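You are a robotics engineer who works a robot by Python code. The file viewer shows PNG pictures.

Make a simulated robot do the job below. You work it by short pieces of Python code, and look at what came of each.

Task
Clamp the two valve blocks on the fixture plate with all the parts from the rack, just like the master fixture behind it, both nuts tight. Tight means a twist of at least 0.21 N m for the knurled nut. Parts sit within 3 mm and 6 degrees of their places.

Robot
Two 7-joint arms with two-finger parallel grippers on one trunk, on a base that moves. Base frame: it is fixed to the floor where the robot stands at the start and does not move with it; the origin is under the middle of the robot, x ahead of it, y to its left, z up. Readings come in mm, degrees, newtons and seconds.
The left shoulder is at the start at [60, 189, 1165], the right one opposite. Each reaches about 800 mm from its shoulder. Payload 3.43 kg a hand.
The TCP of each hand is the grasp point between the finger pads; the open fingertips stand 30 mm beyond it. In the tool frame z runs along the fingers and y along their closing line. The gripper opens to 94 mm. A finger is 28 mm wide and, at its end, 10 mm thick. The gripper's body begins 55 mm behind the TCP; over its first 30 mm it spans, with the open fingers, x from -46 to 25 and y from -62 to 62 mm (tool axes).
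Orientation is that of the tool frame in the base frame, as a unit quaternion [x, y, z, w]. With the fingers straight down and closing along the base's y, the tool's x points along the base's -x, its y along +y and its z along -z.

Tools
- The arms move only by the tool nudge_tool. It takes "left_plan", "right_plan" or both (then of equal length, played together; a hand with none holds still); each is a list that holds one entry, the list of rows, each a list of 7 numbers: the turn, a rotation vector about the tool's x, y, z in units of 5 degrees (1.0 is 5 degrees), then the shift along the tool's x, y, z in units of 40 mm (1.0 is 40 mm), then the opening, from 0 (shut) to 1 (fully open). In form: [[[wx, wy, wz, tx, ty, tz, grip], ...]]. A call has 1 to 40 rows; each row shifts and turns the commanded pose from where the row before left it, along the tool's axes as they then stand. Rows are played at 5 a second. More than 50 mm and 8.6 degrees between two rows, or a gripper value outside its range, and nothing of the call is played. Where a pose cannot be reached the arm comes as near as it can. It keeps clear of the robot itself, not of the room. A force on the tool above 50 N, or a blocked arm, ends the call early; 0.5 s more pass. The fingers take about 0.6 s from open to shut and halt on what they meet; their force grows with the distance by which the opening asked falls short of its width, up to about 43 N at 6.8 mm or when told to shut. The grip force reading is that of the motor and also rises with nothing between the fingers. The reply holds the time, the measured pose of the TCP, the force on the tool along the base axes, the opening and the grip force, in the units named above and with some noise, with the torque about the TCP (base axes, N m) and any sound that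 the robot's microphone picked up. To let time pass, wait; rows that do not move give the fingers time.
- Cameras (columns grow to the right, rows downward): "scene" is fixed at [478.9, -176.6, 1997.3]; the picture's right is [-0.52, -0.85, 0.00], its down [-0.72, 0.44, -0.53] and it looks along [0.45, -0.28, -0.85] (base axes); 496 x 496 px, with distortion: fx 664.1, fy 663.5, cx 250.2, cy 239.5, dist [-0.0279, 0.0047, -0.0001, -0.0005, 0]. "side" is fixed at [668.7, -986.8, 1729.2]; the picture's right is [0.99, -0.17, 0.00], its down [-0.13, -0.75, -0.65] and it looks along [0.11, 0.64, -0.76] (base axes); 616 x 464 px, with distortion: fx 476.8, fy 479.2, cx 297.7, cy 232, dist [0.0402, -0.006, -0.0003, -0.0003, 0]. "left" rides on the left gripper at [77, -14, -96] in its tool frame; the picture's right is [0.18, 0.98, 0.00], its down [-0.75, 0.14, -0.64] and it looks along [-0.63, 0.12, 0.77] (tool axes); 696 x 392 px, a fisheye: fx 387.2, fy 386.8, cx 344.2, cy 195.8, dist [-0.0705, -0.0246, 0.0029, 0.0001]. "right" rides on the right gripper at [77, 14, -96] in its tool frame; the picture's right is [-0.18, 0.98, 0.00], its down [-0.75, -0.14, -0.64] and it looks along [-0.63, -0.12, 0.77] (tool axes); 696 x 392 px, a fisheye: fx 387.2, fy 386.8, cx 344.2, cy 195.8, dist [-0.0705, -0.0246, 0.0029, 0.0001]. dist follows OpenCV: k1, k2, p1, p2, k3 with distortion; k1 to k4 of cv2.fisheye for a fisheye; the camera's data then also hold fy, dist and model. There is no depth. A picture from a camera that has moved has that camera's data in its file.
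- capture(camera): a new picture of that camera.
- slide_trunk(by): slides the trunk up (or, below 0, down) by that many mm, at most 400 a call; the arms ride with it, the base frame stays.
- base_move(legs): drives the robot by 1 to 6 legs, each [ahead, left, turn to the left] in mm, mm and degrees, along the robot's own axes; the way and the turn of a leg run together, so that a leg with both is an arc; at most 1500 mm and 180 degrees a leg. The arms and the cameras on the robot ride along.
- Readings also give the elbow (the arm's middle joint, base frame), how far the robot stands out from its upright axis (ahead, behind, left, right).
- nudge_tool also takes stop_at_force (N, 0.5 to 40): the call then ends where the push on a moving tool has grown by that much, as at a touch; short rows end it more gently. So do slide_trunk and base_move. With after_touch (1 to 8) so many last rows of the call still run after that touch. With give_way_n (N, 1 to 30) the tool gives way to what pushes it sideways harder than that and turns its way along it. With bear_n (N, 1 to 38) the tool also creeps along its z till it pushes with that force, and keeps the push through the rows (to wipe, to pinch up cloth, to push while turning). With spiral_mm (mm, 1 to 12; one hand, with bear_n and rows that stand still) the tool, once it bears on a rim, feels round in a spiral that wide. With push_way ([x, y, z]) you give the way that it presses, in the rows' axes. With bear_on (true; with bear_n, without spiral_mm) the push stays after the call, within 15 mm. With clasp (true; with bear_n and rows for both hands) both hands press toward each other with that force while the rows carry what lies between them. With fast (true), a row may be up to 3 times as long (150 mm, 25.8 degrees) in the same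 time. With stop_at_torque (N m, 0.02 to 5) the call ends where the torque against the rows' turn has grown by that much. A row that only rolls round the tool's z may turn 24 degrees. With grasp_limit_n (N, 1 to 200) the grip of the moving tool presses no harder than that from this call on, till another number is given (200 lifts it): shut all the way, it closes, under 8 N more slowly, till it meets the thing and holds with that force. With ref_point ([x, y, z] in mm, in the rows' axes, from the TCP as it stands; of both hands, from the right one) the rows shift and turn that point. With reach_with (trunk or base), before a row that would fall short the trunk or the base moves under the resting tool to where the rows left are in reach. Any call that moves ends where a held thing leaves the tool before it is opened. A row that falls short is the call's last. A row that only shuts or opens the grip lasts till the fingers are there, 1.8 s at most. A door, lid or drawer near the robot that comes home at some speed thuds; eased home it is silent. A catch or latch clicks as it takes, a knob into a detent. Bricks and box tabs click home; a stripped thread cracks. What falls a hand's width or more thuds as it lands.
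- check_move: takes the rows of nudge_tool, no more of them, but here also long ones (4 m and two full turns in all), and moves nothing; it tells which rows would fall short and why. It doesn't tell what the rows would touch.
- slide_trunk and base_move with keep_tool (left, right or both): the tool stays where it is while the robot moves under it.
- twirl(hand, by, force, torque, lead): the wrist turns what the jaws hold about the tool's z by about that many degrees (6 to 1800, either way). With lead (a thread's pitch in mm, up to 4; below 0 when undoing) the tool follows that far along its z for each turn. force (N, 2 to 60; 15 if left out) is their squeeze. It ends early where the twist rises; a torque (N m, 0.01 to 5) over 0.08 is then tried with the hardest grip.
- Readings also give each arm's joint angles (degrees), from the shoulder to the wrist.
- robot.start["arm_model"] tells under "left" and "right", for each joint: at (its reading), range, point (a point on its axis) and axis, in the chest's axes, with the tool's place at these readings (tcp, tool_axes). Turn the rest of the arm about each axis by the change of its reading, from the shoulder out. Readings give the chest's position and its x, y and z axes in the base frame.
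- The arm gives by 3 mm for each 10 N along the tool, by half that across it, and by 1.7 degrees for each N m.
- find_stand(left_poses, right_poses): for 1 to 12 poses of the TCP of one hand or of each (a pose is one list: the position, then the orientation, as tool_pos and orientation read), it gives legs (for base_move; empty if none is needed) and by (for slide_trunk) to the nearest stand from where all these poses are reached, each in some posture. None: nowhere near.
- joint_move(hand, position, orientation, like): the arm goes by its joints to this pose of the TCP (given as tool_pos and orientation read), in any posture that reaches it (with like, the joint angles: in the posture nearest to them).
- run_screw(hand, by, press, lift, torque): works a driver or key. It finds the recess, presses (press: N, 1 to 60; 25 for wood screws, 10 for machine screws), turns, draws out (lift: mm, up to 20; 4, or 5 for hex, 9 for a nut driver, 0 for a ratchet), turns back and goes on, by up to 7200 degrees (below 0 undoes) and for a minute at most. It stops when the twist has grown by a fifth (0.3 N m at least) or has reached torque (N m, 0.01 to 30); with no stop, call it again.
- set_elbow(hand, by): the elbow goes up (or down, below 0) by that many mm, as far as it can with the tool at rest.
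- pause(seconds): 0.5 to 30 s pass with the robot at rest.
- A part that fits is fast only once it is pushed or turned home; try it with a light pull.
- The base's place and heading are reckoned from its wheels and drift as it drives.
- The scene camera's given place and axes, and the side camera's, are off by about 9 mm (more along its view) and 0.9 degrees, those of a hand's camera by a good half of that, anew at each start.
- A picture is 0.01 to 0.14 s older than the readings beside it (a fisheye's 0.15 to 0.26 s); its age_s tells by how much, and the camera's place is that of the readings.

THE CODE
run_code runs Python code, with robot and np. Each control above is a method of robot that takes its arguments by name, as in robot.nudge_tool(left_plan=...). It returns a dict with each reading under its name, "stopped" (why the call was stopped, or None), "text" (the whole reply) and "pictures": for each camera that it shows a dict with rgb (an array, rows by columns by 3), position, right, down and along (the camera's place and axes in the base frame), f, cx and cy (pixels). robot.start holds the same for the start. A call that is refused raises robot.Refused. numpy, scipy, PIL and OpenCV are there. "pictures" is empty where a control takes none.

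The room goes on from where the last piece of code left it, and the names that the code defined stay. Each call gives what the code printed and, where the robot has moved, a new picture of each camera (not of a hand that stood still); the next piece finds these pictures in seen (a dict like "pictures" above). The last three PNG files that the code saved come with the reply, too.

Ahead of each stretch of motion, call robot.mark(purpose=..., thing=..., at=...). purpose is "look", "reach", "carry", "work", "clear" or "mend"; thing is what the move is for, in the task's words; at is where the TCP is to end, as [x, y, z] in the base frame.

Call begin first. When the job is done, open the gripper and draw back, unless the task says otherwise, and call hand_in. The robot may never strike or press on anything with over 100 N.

Request:
begin()

```text
The code runs in /workdir/runs/start0.
clock: 0.0
left_tool_pos: [459.8, 52.8, 1090.1]
left_orientation: [0.001, 1.0, 0.0, -0.002]
left_force: [-1.2, -0.6, -1.0]
left_wrist_torque: [-0.01, 0.0, -0.03]
left_finger_gap: 94.0
left_grasp_force: 0.2
left_joint angles: [-18.9, 26.7, 3.5, 95.6, 0.0, 54.2, 18.9]
left_elbow: [230.8, 130.1, 1423.9]
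right_tool_pos: [309.0, -275.2, 1067.1]
right_orientation: [0.001, 1.0, 0.0, -0.001]
right_force: [-0.8, -0.3, 0.3]
right_wrist_torque: [-0.04, 0.03, -0.02]
right_finger_gap: 93.9
right_grasp_force: 0.1
right_joint angles: [19.2, -0.1, 14.2, 129.1, 0.0, 36.9, -19.2]
right_elbow: [127.9, -208.9, 1467.4]
trunk travel left (down, up): [-737.0, 253.0]
robot x, y, heading: [3.0, -1.8, 0.1]
stands out: [509.0, 255.0, 271.0, 338.0]
chest position: [0.5, 0.1, 1164.8]
chest axes: [[1.0, 0.0, -0.0012], [0.0, 1.0, 0.0006], [0.0012, -0.0006, 1.0]]
at 0 s; pictures: scene, right, left, side
```

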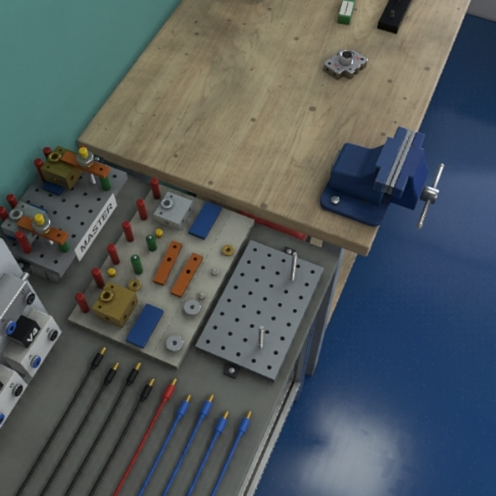

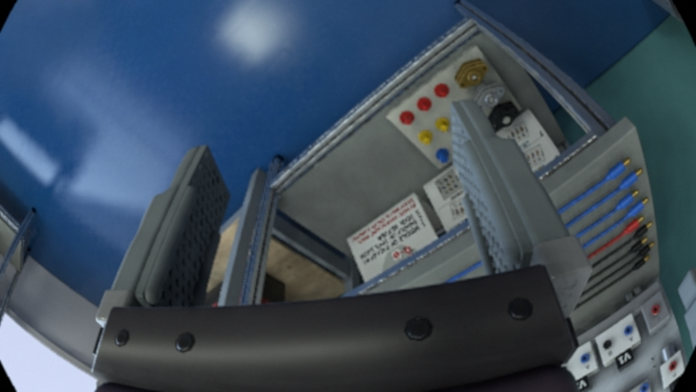

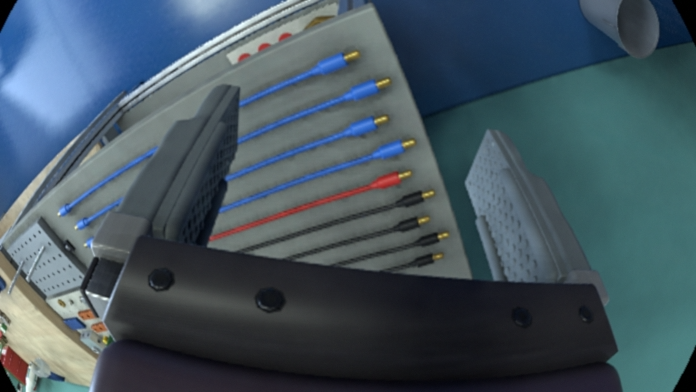

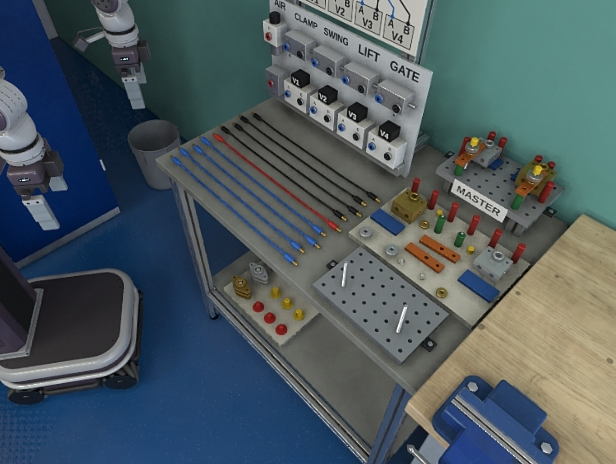

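```python
from PIL import Image
import numpy as np, cv2
print(robot.start.keys())
for k,v in robot.start['pictures'].items():
    print(k,{a:b for a,b in v.items() if a!='rgb'})
def crop(img,box,s,name):
    im=Image.fromarray(img).crop(box); im=im.resize((int(im.width*s),int(im.height*s)),Image.LANCZOS); im.save(name); return im
P=robot.start['pictures']
crop(P['scene']['rgb'],(0,130,340,400),4,'a.png')
crop(P['side']['rgb'],(300,110,580,370),4.5,'b.png')
print(robot.start['arm_model'])
print(robot.start['text'])
```

```text
dict_keys(['stopped', 'text', 'clock', 'left_tool_pos', 'left_orientation', 'left_force', 'left_wrist_torque', 'left_finger_gap', 'left_grasp_force', 'left_joint angles', 'left_elbow', 'right_tool_pos', 'right_orientation', 'right_force', 'right_wrist_torque', 'right_finger_gap', 'right_grasp_force', 'right_joint angles', 'right_elbow', 'trunk travel left (down, up)', 'robot x, y, heading', 'stands out', 'chest position', 'chest axes', 'pictures', 'arm_model'])
scene {'position': array([ 478.9, -176.6, 1997.3]), 'right': array([-0.5246, -0.8513,  0.    ]), 'down': array([-0.7219,  0.4449, -0.53  ]), 'along': array([ 0.4512, -0.278 , -0.848 ]), 'f': 664.1, 'cx': 250.2, 'cy': 239.5, 'fy': 663.5, 'dist': array([-0.0279,  0.0047, -0.0001, -0.0005,  0.    ]), 'model': 'radial', 'age_s': 0.094}
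right {'position': array([ 232.5, -260.8, 1163. ]), 'right': array([ 0.1833,  0.983 , -0.    ]), 'down': array([ 0.7547, -0.1407,  0.6409]), 'along': array([ 0.63  , -0.1175, -0.7676]), 'f': 387.2, 'cx': 344.2, 'cy': 195.8, 'fy': 386.8, 'dist': array([-0.0705, -0.0246,  0.0029,  0.0001]), 'model': 'fisheye', 'age_s': 0.208}
left {'position': array([ 384.4,   37.1, 1185.8]), 'right': array([-1.841e-01,  9.829e-01,  7.000e-04]), 'down': array([0.7536, 0.1408, 0.6421]), 'along': array([ 0.6311,  0.1187, -0.7667]), 'f': 387.2, 'cx': 344.2, 'cy': 195.8, 'fy': 386.8, 'dist': array([-0.0705, -0.0246,  0.0029,  0.0001]), 'model': 'fisheye', 'age_s': 0.21}
side {'position': array([ 668.7, -986.8, 1729.2]), 'right': array([ 0.9861, -0.1663,  0.    ]), 'down': array([-0.1264, -0.7497, -0.6495]), 'along': array([ 0.108 ,  0.6405, -0.7603]), 'f': 476.8, 'cx': 297.7, 'cy': 232.0, 'fy': 479.2, 'dist': array([ 0.0402, -0.006 , -0.0003, -0.0003,  0.    ]), 'model': 'radial', 'age_s': 0.052}
{'left': {'at': [-18.87, 26.74, 3.46, 95.61, -0.01, 54.18, 18.87], 'range': [[-129.0, 129.0], [-18.0, 155.0], [-26.0, 95.0], [2.0, 147.0], [-164.0, 164.0], [-115.0, 55.0], [-172.0, 172.0]], 'point': [[58.7, 189.5, -99.6], [58.6, 189.5, 0.4], [126.0, 166.5, 142.2], [229.8, 131.1, 262.2], [315.4, 101.8, 239.8], [456.7, 53.5, 132.4], [456.8, 53.5, 62.4]], 'axis': [[-0.0012, 0.0006, 1.0], [0.3233, 0.9463, -0.0002], [0.3233, 0.9463, -0.0002], [0.3233, 0.9463, -0.0002], [-0.7681, 0.2626, 0.584], [0.3234, 0.9463, -0.0001], [-0.0014, 0.0006, 1.0]], 'slides': [False, False, False, False, False, False, False], 'tcp': [457.0, 53.4, -72.6], 'tool_axes': [[-1.0, 0.0, -0.0014], [0.0, 1.0, -0.0006], [0.0014, -0.0006, -1.0]]}, 'right': {'at': [19.2, -0.11, 14.18, 129.06, 0.01, 36.87, -19.21], 'range': [[-129.0, 129.0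], [-18.0, 155.0], [-26.0, 95.0], [2.0, 147.0], [-164.0, 164.0], [-115.0, 55.0], [-172.0, 172.0]], 'point': [[58.7, -188.2, -99.4], [58.6, -188.1, 0.6], [58.1, -187.9, 159.3], [126.1, -211.6, 305.0], [201.4, -237.9, 256.7], [305.8, -274.2, 109.7], [305.9, -274.3, 39.7]], 'axis': [[0.0012, -0.0006, -1.0], [0.3289, 0.9444, -0.0002], [0.3289, 0.9444, -0.0002], [0.3289, 0.9444, -0.0002], [0.5676, -0.1978, -0.7992], [0.329, 0.9443, -0.0001], [0.0013, -0.0005, -1.0]], 'slides': [False, False, False, False, False, False, False], 'tcp': [306.1, -274.3, -95.3], 'tool_axes': [[-1.0, -0.0001, -0.0013], [-0.0001, 1.0, -0.0005], [0.0013, -0.0005, -1.0]]}}
clock: 0.0
left_tool_pos: [459.8, 52.8, 1090.1]
left_orientation: [0.001, 1.0, 0.0, -0.002]
left_force: [-1.2, -0.6, -1.0]
left_wrist_torque: [-0.01, 0.0, -0.03]
left_finger_gap: 94.0
left_grasp_force: 0.2
left_joint angles: [-18.9, 26.7, 3.5, 95.6, 0.0, 54.2, 18.9]
left_elbow: [230.8, 130.1, 1423.9]
right_tool_pos: [309.0, -275.2, 1067.1]
right_orientation: [0.001, 1.0, 0.0, -0.001]
right_force: [-0.8, -0.3, 0.3]
right_wrist_torque: [-0.04, 0.03, -0.02]
right_finger_gap: 93.9
right_grasp_force: 0.1
right_joint angles: [19.2, -0.1, 14.2, 129.1, 0.0, 36.9, -19.2]
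right_elbow: [127.9, -208.9, 1467.4]
trunk travel left (down, up): [-737.0, 253.0]
robot x, y, heading: [3.0, -1.8, 0.1]
stands out: [509.0, 255.0, 271.0, 338.0]
chest position: [0.5, 0.1, 1164.8]
chest axes: [[1.0, 0.0, -0.0012], [0.0, 1.0, 0.0006], [0.0012, -0.0006, 1.0]]
at 0 s; pictures: a.png, b.png
```

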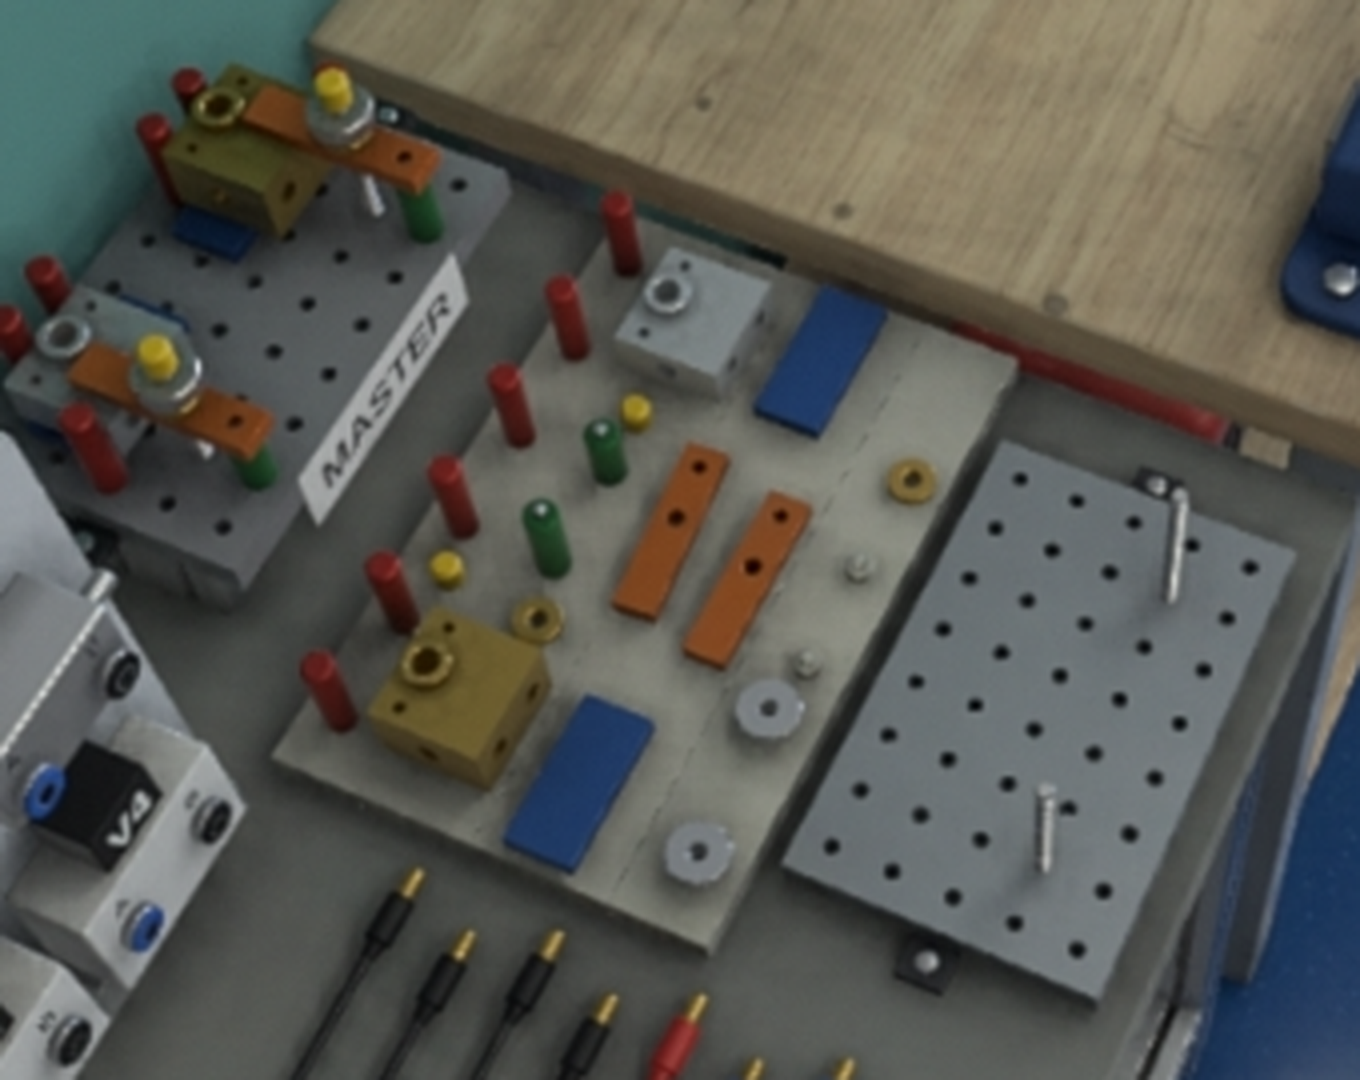

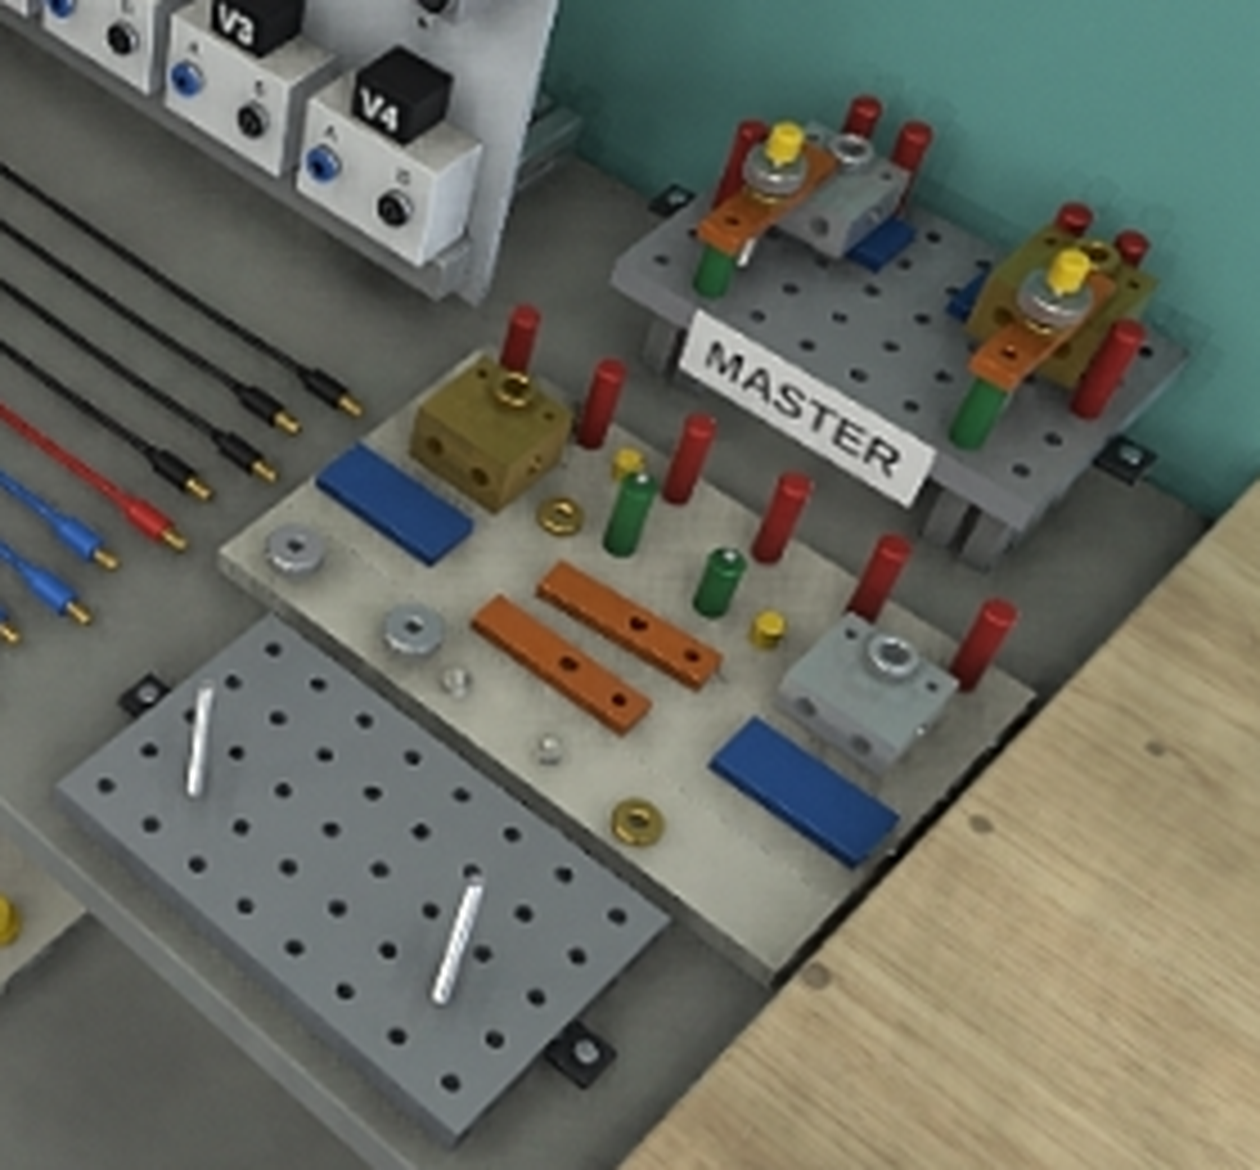

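```python
def avg(cam,n=12):
    ps=[robot.capture(camera=cam) for i in range(n)]
    p=dict(ps[-1]['pictures'][cam])
    p['rgb']=np.mean([q['pictures'][cam]['rgb'].astype(float) for q in ps],axis=0).round().astype(np.uint8)
    return p
S0=avg('scene'); D0=avg('side')
def crop(img,box,s,name):
    im=Image.fromarray(img).crop(box); im=im.resize((int(im.width*s),int(im.height*s)),Image.BICUBIC); im.save(name); return im
crop(S0['rgb'],(0,135,140,295),8,'a.png')
crop(D0['rgb'],(430,120,570,240),9,'b.png')
crop(D0['rgb'],(345,170,540,335),7,'c.png')
```

```text
at 0 s; pictures: a.png, b.png, c.png
```

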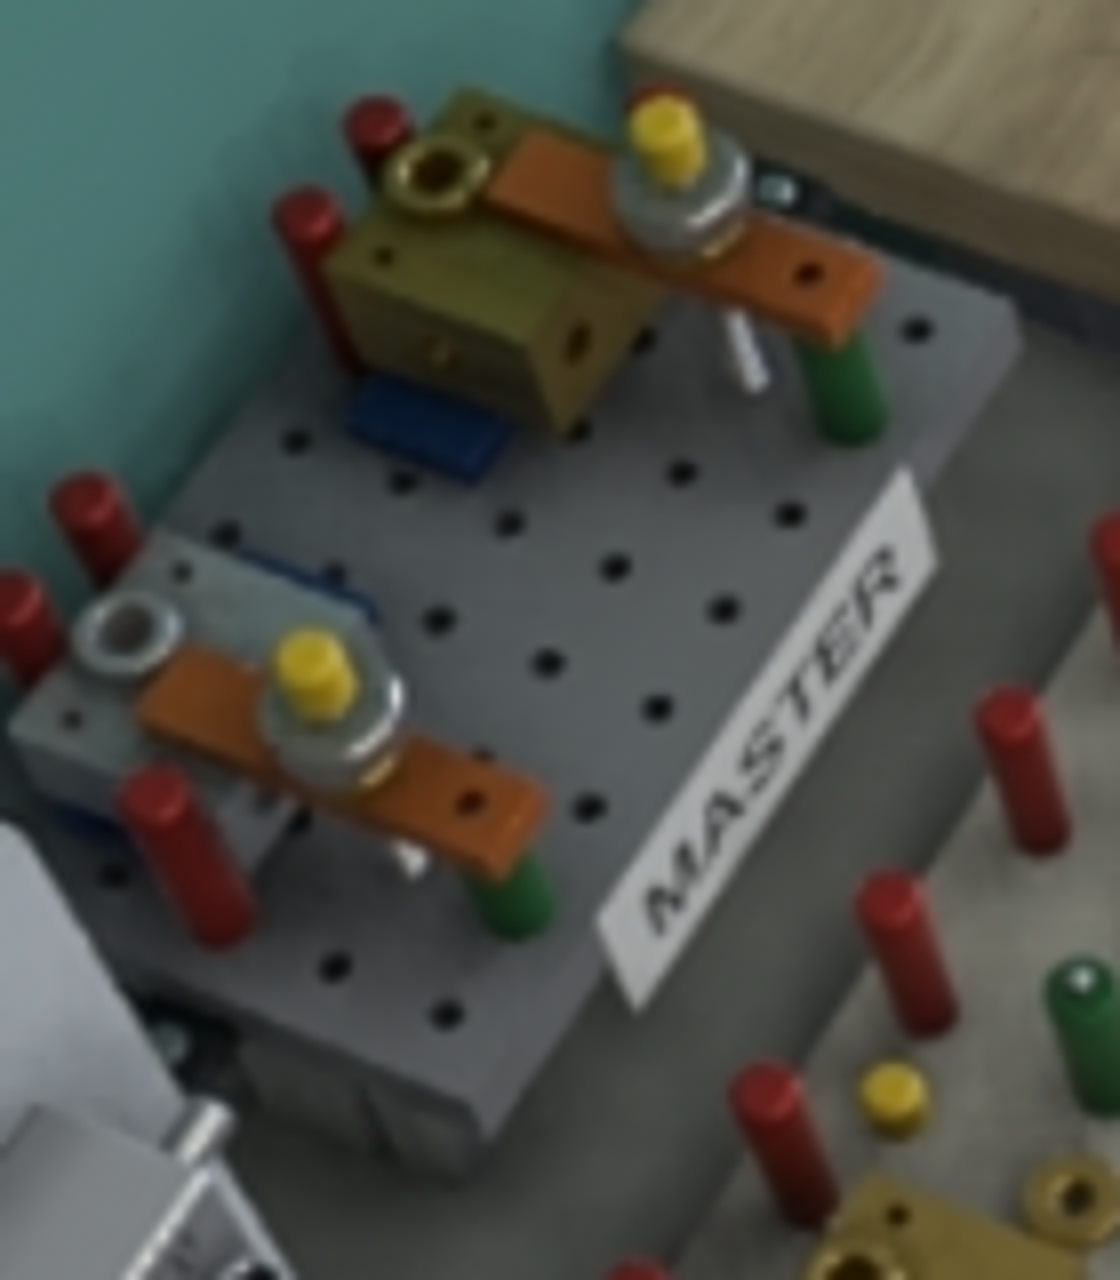

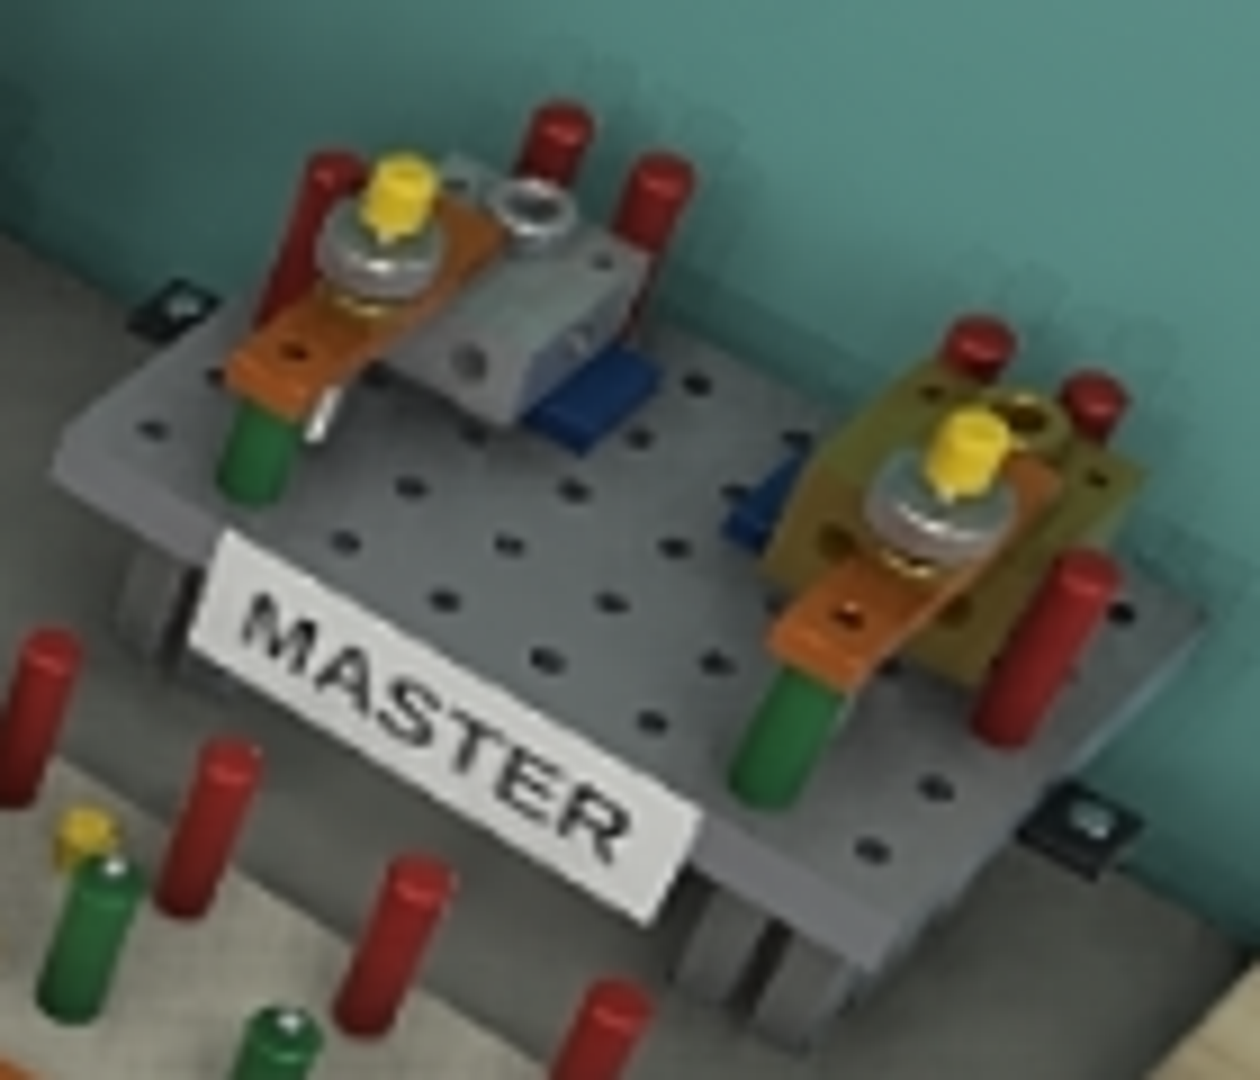

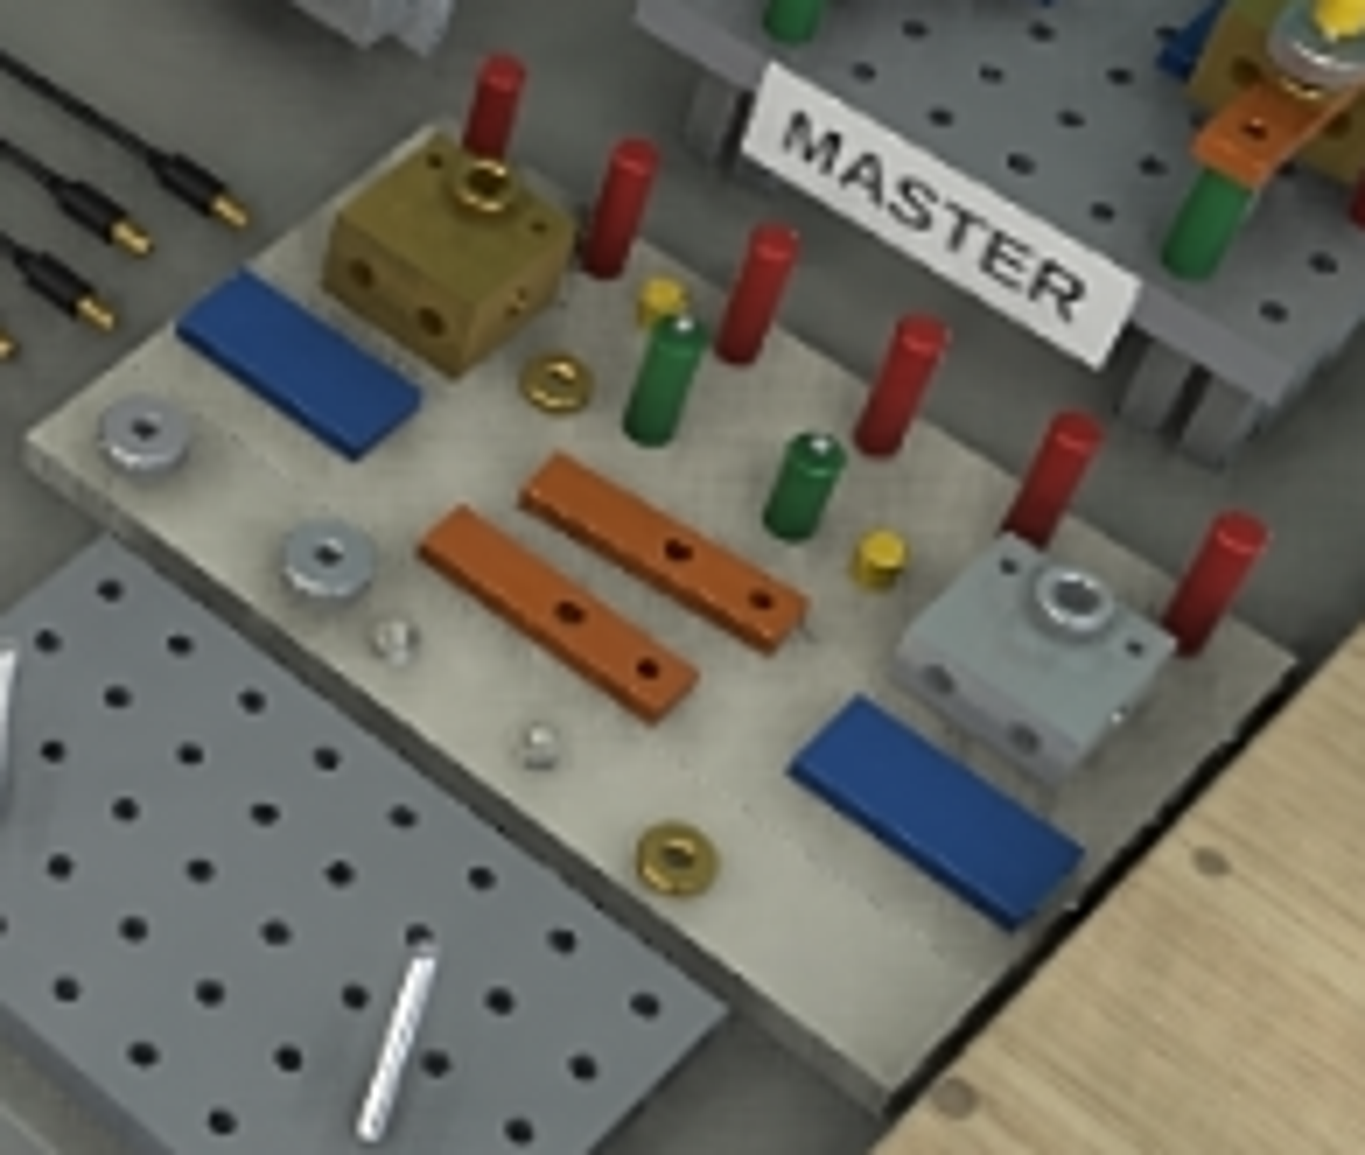

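```python
from scipy.spatial.transform import Rotation as Rot
from scipy.optimize import least_squares
def camR(p):
    R=np.array([p['right'],p['down'],p['along']],float)
    u,s,vt=np.linalg.svd(R); return u@vt
def Kof(p): return np.array([[p['f'],0,p['cx']],[0,p['fy'],p['cy']],[0,0,1.]])
def proj(p,X):
    X=np.atleast_2d(np.asarray(X,float)); Xc=(X-p['position'])@camR(p).T
    if p['model']=='fisheye':
        r=np.hypot(Xc[:,0],Xc[:,1]); th=np.arctan2(r,Xc[:,2]); k=p['dist']
        td=th*(1+k[0]*th**2+k[1]*th**4+k[2]*th**6+k[3]*th**8); s=td/np.maximum(r,1e-9)
        return np.c_[p['f']*Xc[:,0]*s+p['cx'],p['fy']*Xc[:,1]*s+p['cy']]
    x=Xc[:,0]/Xc[:,2]; y=Xc[:,1]/Xc[:,2]; k1,k2,p1,p2,k3=p['dist']; r2=x*x+y*y
    d=1+k1*r2+k2*r2**2+k3*r2**3
    xd=x*d+2*p1*x*y+p2*(r2+2*x*x); yd=y*d+p1*(r2+2*y*y)+2*p2*x*y
    return np.c_[p['f']*xd+p['cx'],p['fy']*yd+p['cy']]
def ray(p,uv):
    uv=np.atleast_2d(np.asarray(uv,float))
    if p['model']=='fisheye':
        x=(uv[:,0]-p['cx'])/p['f']; y=(uv[:,1]-p['cy'])/p['fy']; td=np.hypot(x,y); th=td.copy(); k=p['dist']
        for i in range(20):
            th=th-(th*(1+k[0]*th**2+k[1]*th**4+k[2]*th**6+k[3]*th**8)-td)/(1+3*k[0]*th**2+5*k[1]*th**4+7*k[2]*th**6+9*k[3]*th**8)
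        s=np.sin(th)/np.maximum(td,1e-9); d=np.c_[x*s,y*s,np.cos(th)]
    else:
        n=cv2.undistortPoints(uv.reshape(-1,1,2),Kof(p),np.array(p['dist'],float)).reshape(-1,2); d=np.c_[n,np.ones(len(n))]
    d=d@camR(p); return d/np.linalg.norm(d,axis=1,keepdims=True)
def onz(p,uv,z):
    d=ray(p,uv); return p['position']+d*((z-p['position'][2])/d[:,2])[:,None]
def tri(obs):
    A=np.zeros((3,3)); b=np.zeros(3)
    for p,uv in obs:
        d=ray(p,uv)[0]; M=np.eye(3)-np.outer(d,d); A+=M; b+=M@p['position']
    X=np.linalg.solve(A,b)
    e=[np.linalg.norm(np.cross(X-p['position'],ray(p,uv)[0])) for p,uv in obs]
    return X,np.round(e,1)
def un(uv,box,s): return (np.array(uv,float)+.5)/s-.5+np.array(box[:2])
sa=lambda u,v: un((u,v),(0,130),4); sb=lambda u,v: un((u,v),(300,110),4.5)
for n,a,b in [('hole back-left',(832,846),(273,650)),('back-right',(1020,479),(617,916)),('front-left',(1077,949),(105,786)),('front-right',(1250,567),(450,1082)),
  ('studL base',(1044,866),(194,795)),('studL top',(1047,790),(206,686)),('studR base',(1171,598),(440,999)),('studR top',(1181,494),(474,880)),
  ('red1 top',(319,662),(525,315)),('red6 top',(618,201),(998,611)),('nut1',(698,852),(296,546)),('washer',(912,479),(638,820)),('master cap L',(155,348),(787,135)),('master cap R',(331,80),(1072,262))]:
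    print(n,*[np.round(x,1) for x in tri([(S0,sa(*a)),(D0,sb(*b))])])
```

```text
hole back-left [ 920.6 -362.3  887.1] [5. 5.]
back-right [1036.6 -534.9  889.3] [7.1 7.1]
front-left [ 821.3 -429.6  889.3] [4.7 4.7]
front-right [ 936.8 -601.7  892.2] [6.7 6.7]
studL base [ 862.8 -438.8  885.6] [5.2 5.2]
studL top [ 862.  -438.2  969.9] [4.9 4.9]
studR base [ 944.9 -561.8  888.3] [6. 6.]
studR top [ 944.4 -560.9  984.6] [6.7 6.7]
red1 top [1095.9 -202.1  938. ] [6. 6.]
red6 top [1250.9 -433.   939.5] [8.5 8.5]
nut1 [ 945.  -308.1  898.9] [4.6 4.6]
washer [1062.9 -489.4  891.9] [7. 7.]
master cap L [1212.5 -200.9 1041.7] [6.4 6.4]
master cap R [1296.3 -324.8 1054.9] [8.1 8.1]
at 0 s; pictures: none, as the robot has not moved
```

```python
def blob(p,uv,r=3.0,it=3):
    g=p['rgb'].astype(float).mean(2); c=np.array(uv,float)
    for i in range(it):
        x0,y0=int(round(c[0])),int(round(c[1])); R=int(np.ceil(r))+2
        if x0-R<0 or y0-R<0 or x0+R>=g.shape[1] or y0+R>=g.shape[0]: return c,0
        w=g[y0-R:y0+R+1,x0-R:x0+R+1]; yy,xx=np.mgrid[y0-R:y0+R+1,x0-R:x0+R+1]
        d=np.hypot(xx-c[0],yy-c[1]); bg=np.median(w[(d>r)&(d<r+2)])
        a=np.clip(bg*0.92-w,0,None)*(d<=r)
        if a.sum()<1: return c,0
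        c=np.array([(a*xx).sum(),(a*yy).sum()])/a.sum()
    return c,a.max()/bg
# grid: i=0..4 front->back, j=0..7 left->right
G=np.array([(i,j) for i in range(5) for j in range(8)])
def gridpts(p,corn):
    H=cv2.getPerspectiveTransform(np.float32([[4,0],[4,7],[0,0],[0,7]]),np.float32(corn))
    q=cv2.perspectiveTransform(np.float32(G)[None],H)[0]
    out={}
    for g,uv in zip(G,q):
        c,s=blob(p,uv,2.8)
        if s>0.45 and np.linalg.norm(c-uv)<1.2: out[tuple(int(x) for x in g)]=c
    return out
hs=gridpts(S0,[sa(832,846),sa(1020,479),sa(1077,949),sa(1250,567)])
hd=gridpts(D0,[sb(273,650),sb(617,916),sb(105,786),sb(450,1082)])
print(len(hs),len(hd)); print([tuple(g) for g in G.tolist() if tuple(g) not in hs]); print([tuple(g) for g in G.tolist() if tuple(g) not in hd])
ma=lambda u,v: un((u,v),(0,135),8); mb=lambda u,v: un((u,v),(430,120),9)
ms={(0,0):ma(447,1014),(1,0):ma(335,968),(3,0):ma(114,876),(0,2):ma(589,808),(0,3):ma(657,708),(0,4):ma(724,610),(0,5):ma(790,515),(0,7):ma(917,330),(1,3):ma(547,663),(1,4):ma(615,567),(1,5):ma(682,472),(2,3):ma(439,620),(2,4):ma(510,523),(3,4):ma(402,482),(4,4):ma(295,440)}
md={(0,0):mb(152,429),(0,2):mb(345,542),(0,3):mb(445,600),(0,4):mb(547,660),(0,5):mb(652,721),(0,7):mb(872,850),(1,7):mb(936,788),(1,2):mb(411,487),(1,3):mb(510,545),(1,4):mb(612,602),(1,5):mb(717,662),(2,3):mb(574,490),(2,4):mb(674,547),(3,3):mb(638,438),(4,3):mb(697,384)}
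ms={k:blob(S0,v,2.8)[0] for k,v in ms.items()}; md={k:blob(D0,v,2.8)[0] for k,v in md.items()}
def adj(p,d):
    q=dict(p); R=camR(p)@Rot.from_rotvec(np.radians(d[3:6])).as_matrix().T
    q['position']=p['position']+d[:3]; q['right'],q['down'],q['along']=R; return q
def gp(fr,ij,pitch=30):
    ij=np.atleast_2d(ij).astype(float); a=np.radians(fr[3]); U=np.array([np.cos(a),np.sin(a),0]); V=np.array([-np.sin(a),np.cos(a),0])
    return fr[:3]+np.outer((ij[:,0]-2)*pitch,U)+np.outer((3.5-ij[:,1])*pitch,V)
def res(x):
    S=adj(S0,x[:6]); D=adj(D0,x[6:12]); r=[]
    for p,h,fr in [(S,hs,x[12:16]),(D,hd,x[12:16]),(S,ms,x[16:20]),(D,md,x[16:20])]:
        r.append(((proj(p,gp(fr,list(h.keys()),x[20]))-np.array(list(h.values())))/0.15).ravel())
    r.append(x[:3]/6);r.append(x[3:6]/.55);r.append(x[6:9]/6);r.append(x[9:12]/.55)
    return np.concatenate(r)
x0=np.r_[np.zeros(12),879,-482,889,34,1250,-260,950,34,30]
o=least_squares(res,x0,loss='soft_l1'); print(np.round(o.x,2), np.sqrt(np.mean(o.fun[:-12]**2))*.15)
```

```text
38 38
[(1, 1), (1, 6)]
[(1, 1), (1, 6)]
[ 8.60000e-01  1.49000e+00 -5.25000e+00  3.20000e-01  6.50000e-01
 -1.70000e-01 -8.60000e-01 -1.49000e+00  5.25000e+00 -3.10000e-01
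  1.00000e-02  3.70000e-01  9.24350e+02 -4.77020e+02  8.72610e+02
  3.41300e+01  1.27334e+03 -2.40730e+02  9.47610e+02  3.40700e+01
  3.00800e+01] 0.14098435174069984
at 0 s; pictures: none, as the robot has not moved
```

```python
S=adj(S0,o.x[:6]); D=adj(D0,o.x[6:12]); FR=o.x[12:16].copy(); FM=o.x[16:20].copy()
def Rz(a):
    a=np.radians(a); return np.array([[np.cos(a),-np.sin(a),0],[np.sin(a),np.cos(a),0],[0,0,1]])
def toB(X,fr=None):
    fr=FR if fr is None else fr; return (np.asarray(X,float)-fr[:3])@Rz(fr[3])
def frB(x,fr=None):
    fr=FR if fr is None else fr; return np.asarray(x,float)@Rz(fr[3]).T+fr[:3]
print('master in B',toB(FM[:3]))
sc=lambda u,v: un((u,v),(345,170),7)
L=[('studL base',sa(1044,866),sb(194,795)),('studL top',sa(1047,790),sb(206,686)),('studR base',sa(1171,598),sb(440,999)),('studR top',sa(1181,494),sb(474,880)),
('red1',sa(319,662),sc(503,69)),('red2',sa(386,563),sc(637,154)),('red3',sa(446,467),sc(776,241)),('red4',sa(505,375),sc(922,332)),('red5',sa(562,287),sc(1076,427)),('red6',sa(618,201),sc(1239,528)),
('greenT tip',sa(541,510),sc(684,322)),('greenS tip',sa(602,429),sc(821,444)),('cap1',sa(447,566),sc(662,292)),('cap2',sa(636,408),sc(881,548)),
('wash1',sa(538,618),sc(558,378)),('wash2',sa(912,479),sc(679,854)),('nut1',sa(698,852),sc(144,429)),('nut2',sa(769,708),sc(328,554)),
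('grey1',sa(806,661),sc(396,635)),('grey2',sa(859,566),sc(540,739)),
('strapA h1',sa(752,567),sc(569,612)),('strapA h2',sa(780,516),sc(647,668)),('strapB h1',sa(676,517),sc(678,549)),('strapB h2',sa(699,467),sc(761,599)),
('brass boss',sa(426,660),sc(486,183)),('brass h1',sa(399,708),sc(434,161)),('brass h2',sa(448,627),sc(539,227)),('alu boss',sa(667,291),sc(1073,594)),('alu h1',sa(644,332),sc(1008,567)),('alu h2',sa(685,266),sc(1135,648)),
('rack FL',sa(711,948),sc(27,436)),('rack BL',sa(273,755),sc(437,121)),('rack FR',sa(1019,360),sc(886,1091)),
('plate BL',sa(783,862),sb(275,614)),('plate BR',sa(1003,441),sb(669,918)),('plate FR',sa(1296,552),sb(455,1134)),('plate FL',sa(1097,996),sb(57,787)),
('wood FL',(368,251),(405,408)),('wood BL',(77,143),(581,215))]
for n,a,b in L:
    X,e=tri([(S,a),(D,b)]); print(n,np.round(toB(X),1),e)
print('MASTER')
for n,a,b in [('capL',ma(313,657),mb(403,175)),('capR',ma(663,117),mb(975,432)),('redL side',ma(154,791),mb(335,170)),('redL b1',ma(12,594),mb(562,122)),('redL b2',ma(87,497),mb(663,176)),
 ('redR b1',ma(308,209),mb(981,340)),('redR b2',ma(378,119),mb(1094,395)),('redR side',ma(660,104),mb(1087,571)),('alu boss',ma(127,631),mb(533,208)),('brass boss',ma(437,173),mb(1023,417)),
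 ('alu h1',ma(71,719),mb(456,185)),('alu h2',ma(181,572),mb(603,261)),('br h1',ma(384,257),mb(932,392)),('br h2',ma(486,122),mb(1097,478)),('strapL h',ma(470,802),mb(293,351)),('strapR h',ma(808,273),mb(849,614))]:
    X,e=tri([(S,a),(D,b)]); print(n,np.round(toB(X,FM),1),e)
def ortho(p,z,ur,vr,s,fr=None):
    us=np.arange(ur[1],ur[0],-1/s); vs=np.arange(vr[1],vr[0],-1/s); VV,UU=np.meshgrid(vs,us)
    X=frB(np.c_[UU.ravel(),VV.ravel(),np.full(UU.size,z)],fr); uv=proj(p,X).astype(np.float32)
    return cv2.remap(p['rgb'],uv[:,0].reshape(UU.shape),uv[:,1].reshape(UU.shape),cv2.INTER_CUBIC)
Image.fromarray(np.hstack([ortho(S,0,(-500,600),(-600,400),.8),ortho(D,0,(-500,600),(-600,400),.8)])).save('a.png')
```

```text
master in B [ 4.21455523e+02 -2.44749782e-01  7.50005558e+01]
studL base [-30.9  73.9  -3.5] [0.1 0.1]
studL top [-31.3  74.8  83.3] [0.1 0.1]
studR base [-31.2 -75.9  -2.5] [0.5 0.5]
studR top [-31.1 -74.8  96.7] [0.5 0.5]
red1 [294.6 139.4  54.8] [0.4 0.4]
red2 [294.1  83.   54.2] [0.2 0.2]
red3 [295.   27.3  53.7] [0. 0.]
red4 [295.1 -28.5  53.8] [0.1 0.1]
red5 [295.  -84.2  54.1] [0.1 0.1]
red6 [ 294.2 -140.3   55.2] [0. 0.]
greenT tip [244.8  27.9  51. ] [0.6 0.6]
greenS tip [245.1 -28.6  38.3] [0.3 0.3]
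cap1 [286.5  55.9  12.3] [0.5 0.5]
cap2 [246.3 -58.9  11.7] [0.1 0.1]
wash1 [236.3  59.6   4.1] [0.1 0.1]
wash2 [107.6 -81.8   4. ] [0.4 0.4]
nut1 [110.3 136.8  12.9] [0.2 0.2]
nut2 [113.1  60.7  13.8] [0.3 0.3]
grey1 [110.5  28.5   4.5] [0.1 0.1]
grey2 [110.3 -27.5   5. ] [0.6 0.6]
strapA h1 [155.4  -4.6   7.7] [0.2 0.2]
strapA h2 [155.5 -34.9   7.7] [0. 0.]
strapB h1 [200.7 -13.6   8.9] [0.2 0.2]
strapB h2 [203.9 -43.5   7.9] [0.2 0.2]
brass boss [256.5 114.7  43.4] [0.2 0.2]
brass h1 [258.9 137.6  35.5] [0.1 0.1]
brass h2 [259.4  93.   36. ] [0.2 0.2]
alu boss [ 256.1 -115.1   32.3] [0.1 0.1]
alu h1 [258.7 -93.6  23.5] [0.1 0.1]
alu h2 [ 259.  -137.6   23.4] [0.2 0.2]
rack FL [ 89.1 169.5  -2.2] [1.1 1.1]
rack BL [315.3 169.8  -5. ] [1.6 1.6]
rack FR [  88.9 -169.2   -1.8] [0.3 0.3]
plate BL [ 77.8 120.4  -1.1] [0.9 0.9]
plate BR [  76.8 -122.    -0.6] [0.1 0.1]
plate FR [ -77.7 -121.5    0.8] [0.1 0.1]
plate FL [-76.9 121.2  -1. ] [0.2 0.2]
wood FL [-145.3 -183.7   12.5] [1.2 1.2]
wood BL [ 508.  -181.2   20.5] [1.3 1.3]
MASTER
capL [-32.4  75.1  87.6] [0. 0.]
capR [-31.1 -75.6  99.6] [0.7 0.7]
redL side [ -0.7 105.2  54.8] [0.7 0.7]
redL b1 [58.3 74.7 55.6] [0.5 0.5]
redL b2 [59.5 44.8 54.1] [0.3 0.3]
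redR b1 [ 59.5 -45.5  54.3] [0.4 0.4]
redR b2 [ 59.6 -75.3  54.7] [0. 0.]
redR side [  -0.5 -105.8   55.5] [0.4 0.4]
alu boss [37.9 66.5 42.6] [0.1 0.1]
brass boss [ 37.9 -67.3  55.2] [0.6 0.6]
alu h1 [39.8 89.  36.2] [0.1 0.1]
alu h2 [40.4 44.8 36. ] [0.3 0.3]
br h1 [ 40.2 -44.9  47.8] [0.3 0.3]
br h2 [ 40.1 -89.1  48.2] [0.3 0.3]
strapL h [-60.7  75.3  46.7] [0.2 0.2]
strapR h [-60.  -75.2  59. ] [0.4 0.4]
at 0 s; pictures: a.png
```

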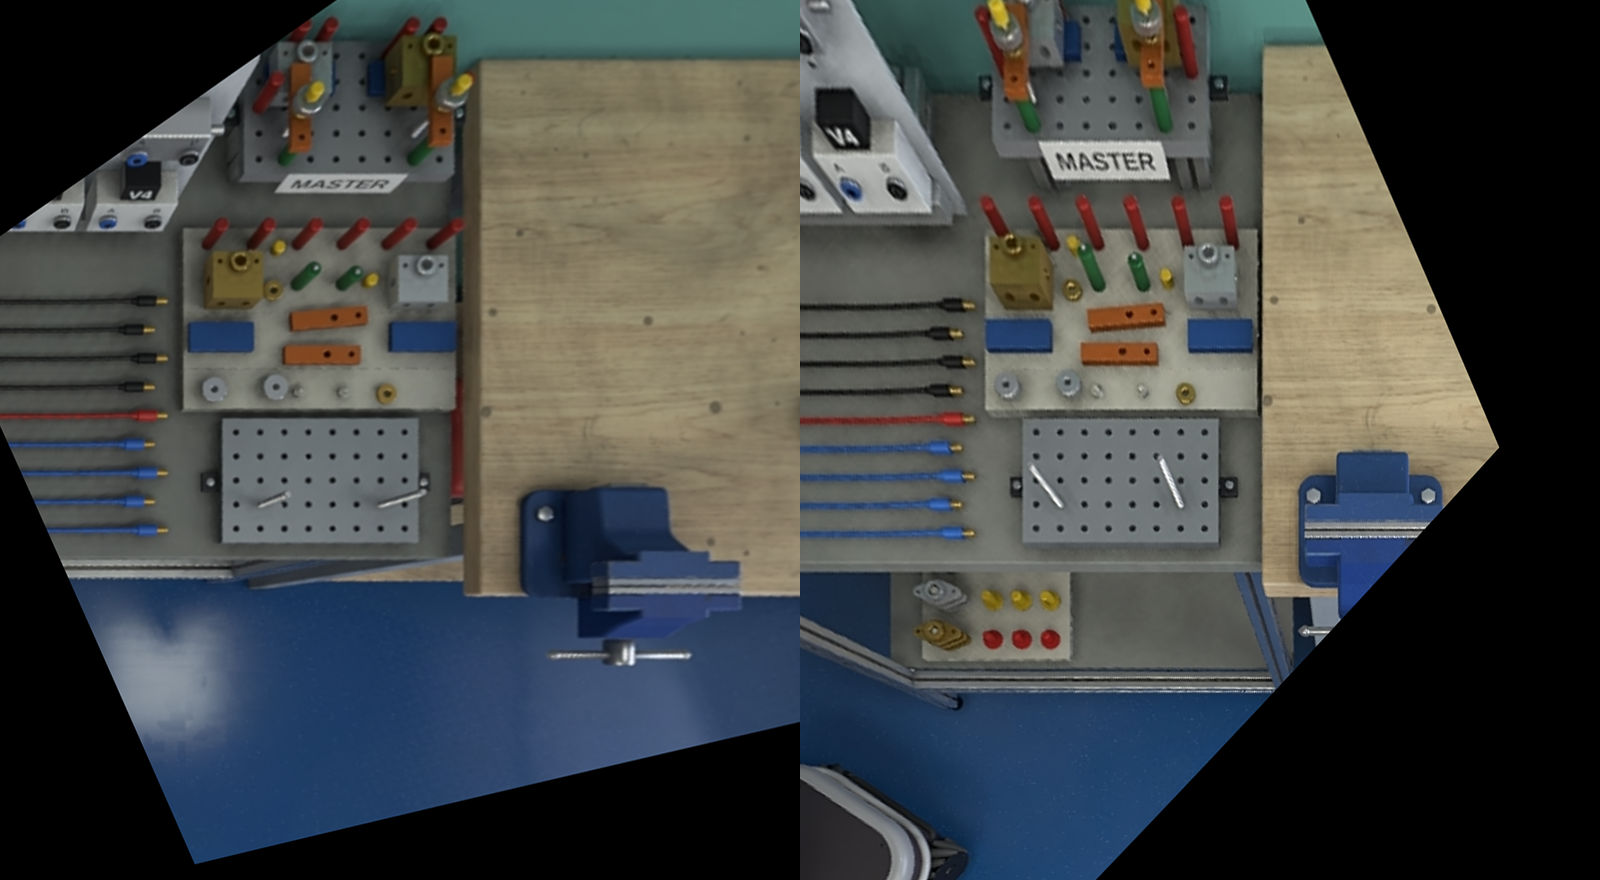

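```python
def Rx(a): return Rot.from_rotvec([np.radians(a),0,0]).as_matrix()
def Ry(a): return Rot.from_rotvec([0,np.radians(a),0]).as_matrix()
DN=np.diag([-1.,1,-1])
def oriB(yaw,tilt=0): return Rz(FR[3]+yaw)@Ry(-tilt)@DN
def pose(x,yaw=0,tilt=0): return [float(v) for v in np.r_[frB(x),Rot.from_matrix(oriB(yaw,tilt)).as_quat()]]
for tilt in (0,15):
  ps=[pose([295,140,70],0,tilt),pose([295,-140,70],0,tilt),pose([295,-140,130],0,tilt),pose([295,140,130],0,tilt),pose([-60,75,50]),pose([-60,-75,50]),pose([-30,-75,160]),pose([-30,75,160]),pose([110,137,30])]
  for kw in ('left_poses','right_poses'):
    r=robot.find_stand(**{kw:ps}); print(tilt,kw,r['text'])
print(toB([0,0,0]))
crop(D0['rgb'],(0,0,310,464),3,'a.png')
crop(S0['rgb'],(290,100,496,420),4,'b.png')
```

```text
0 left_poses legs: [[600.0, -600.0, 0.0], [0.0, 0.0, -60.0]]
by: 200.0
0 right_poses legs: [[525.0, -600.0, 0.0], [0.0, 0.0, 90.0]]
by: 100.0
15 left_poses legs: [[600.0, -600.0, 0.0], [0.0, 0.0, -60.0]]
by: 200.0
15 right_poses legs: [[525.0, -600.0, 0.0], [0.0, 0.0, 90.0]]
by: 100.0
[-497.44034924  913.52077151 -872.60869932]
at 0 s; pictures: scene, side, a.png, b.png
```

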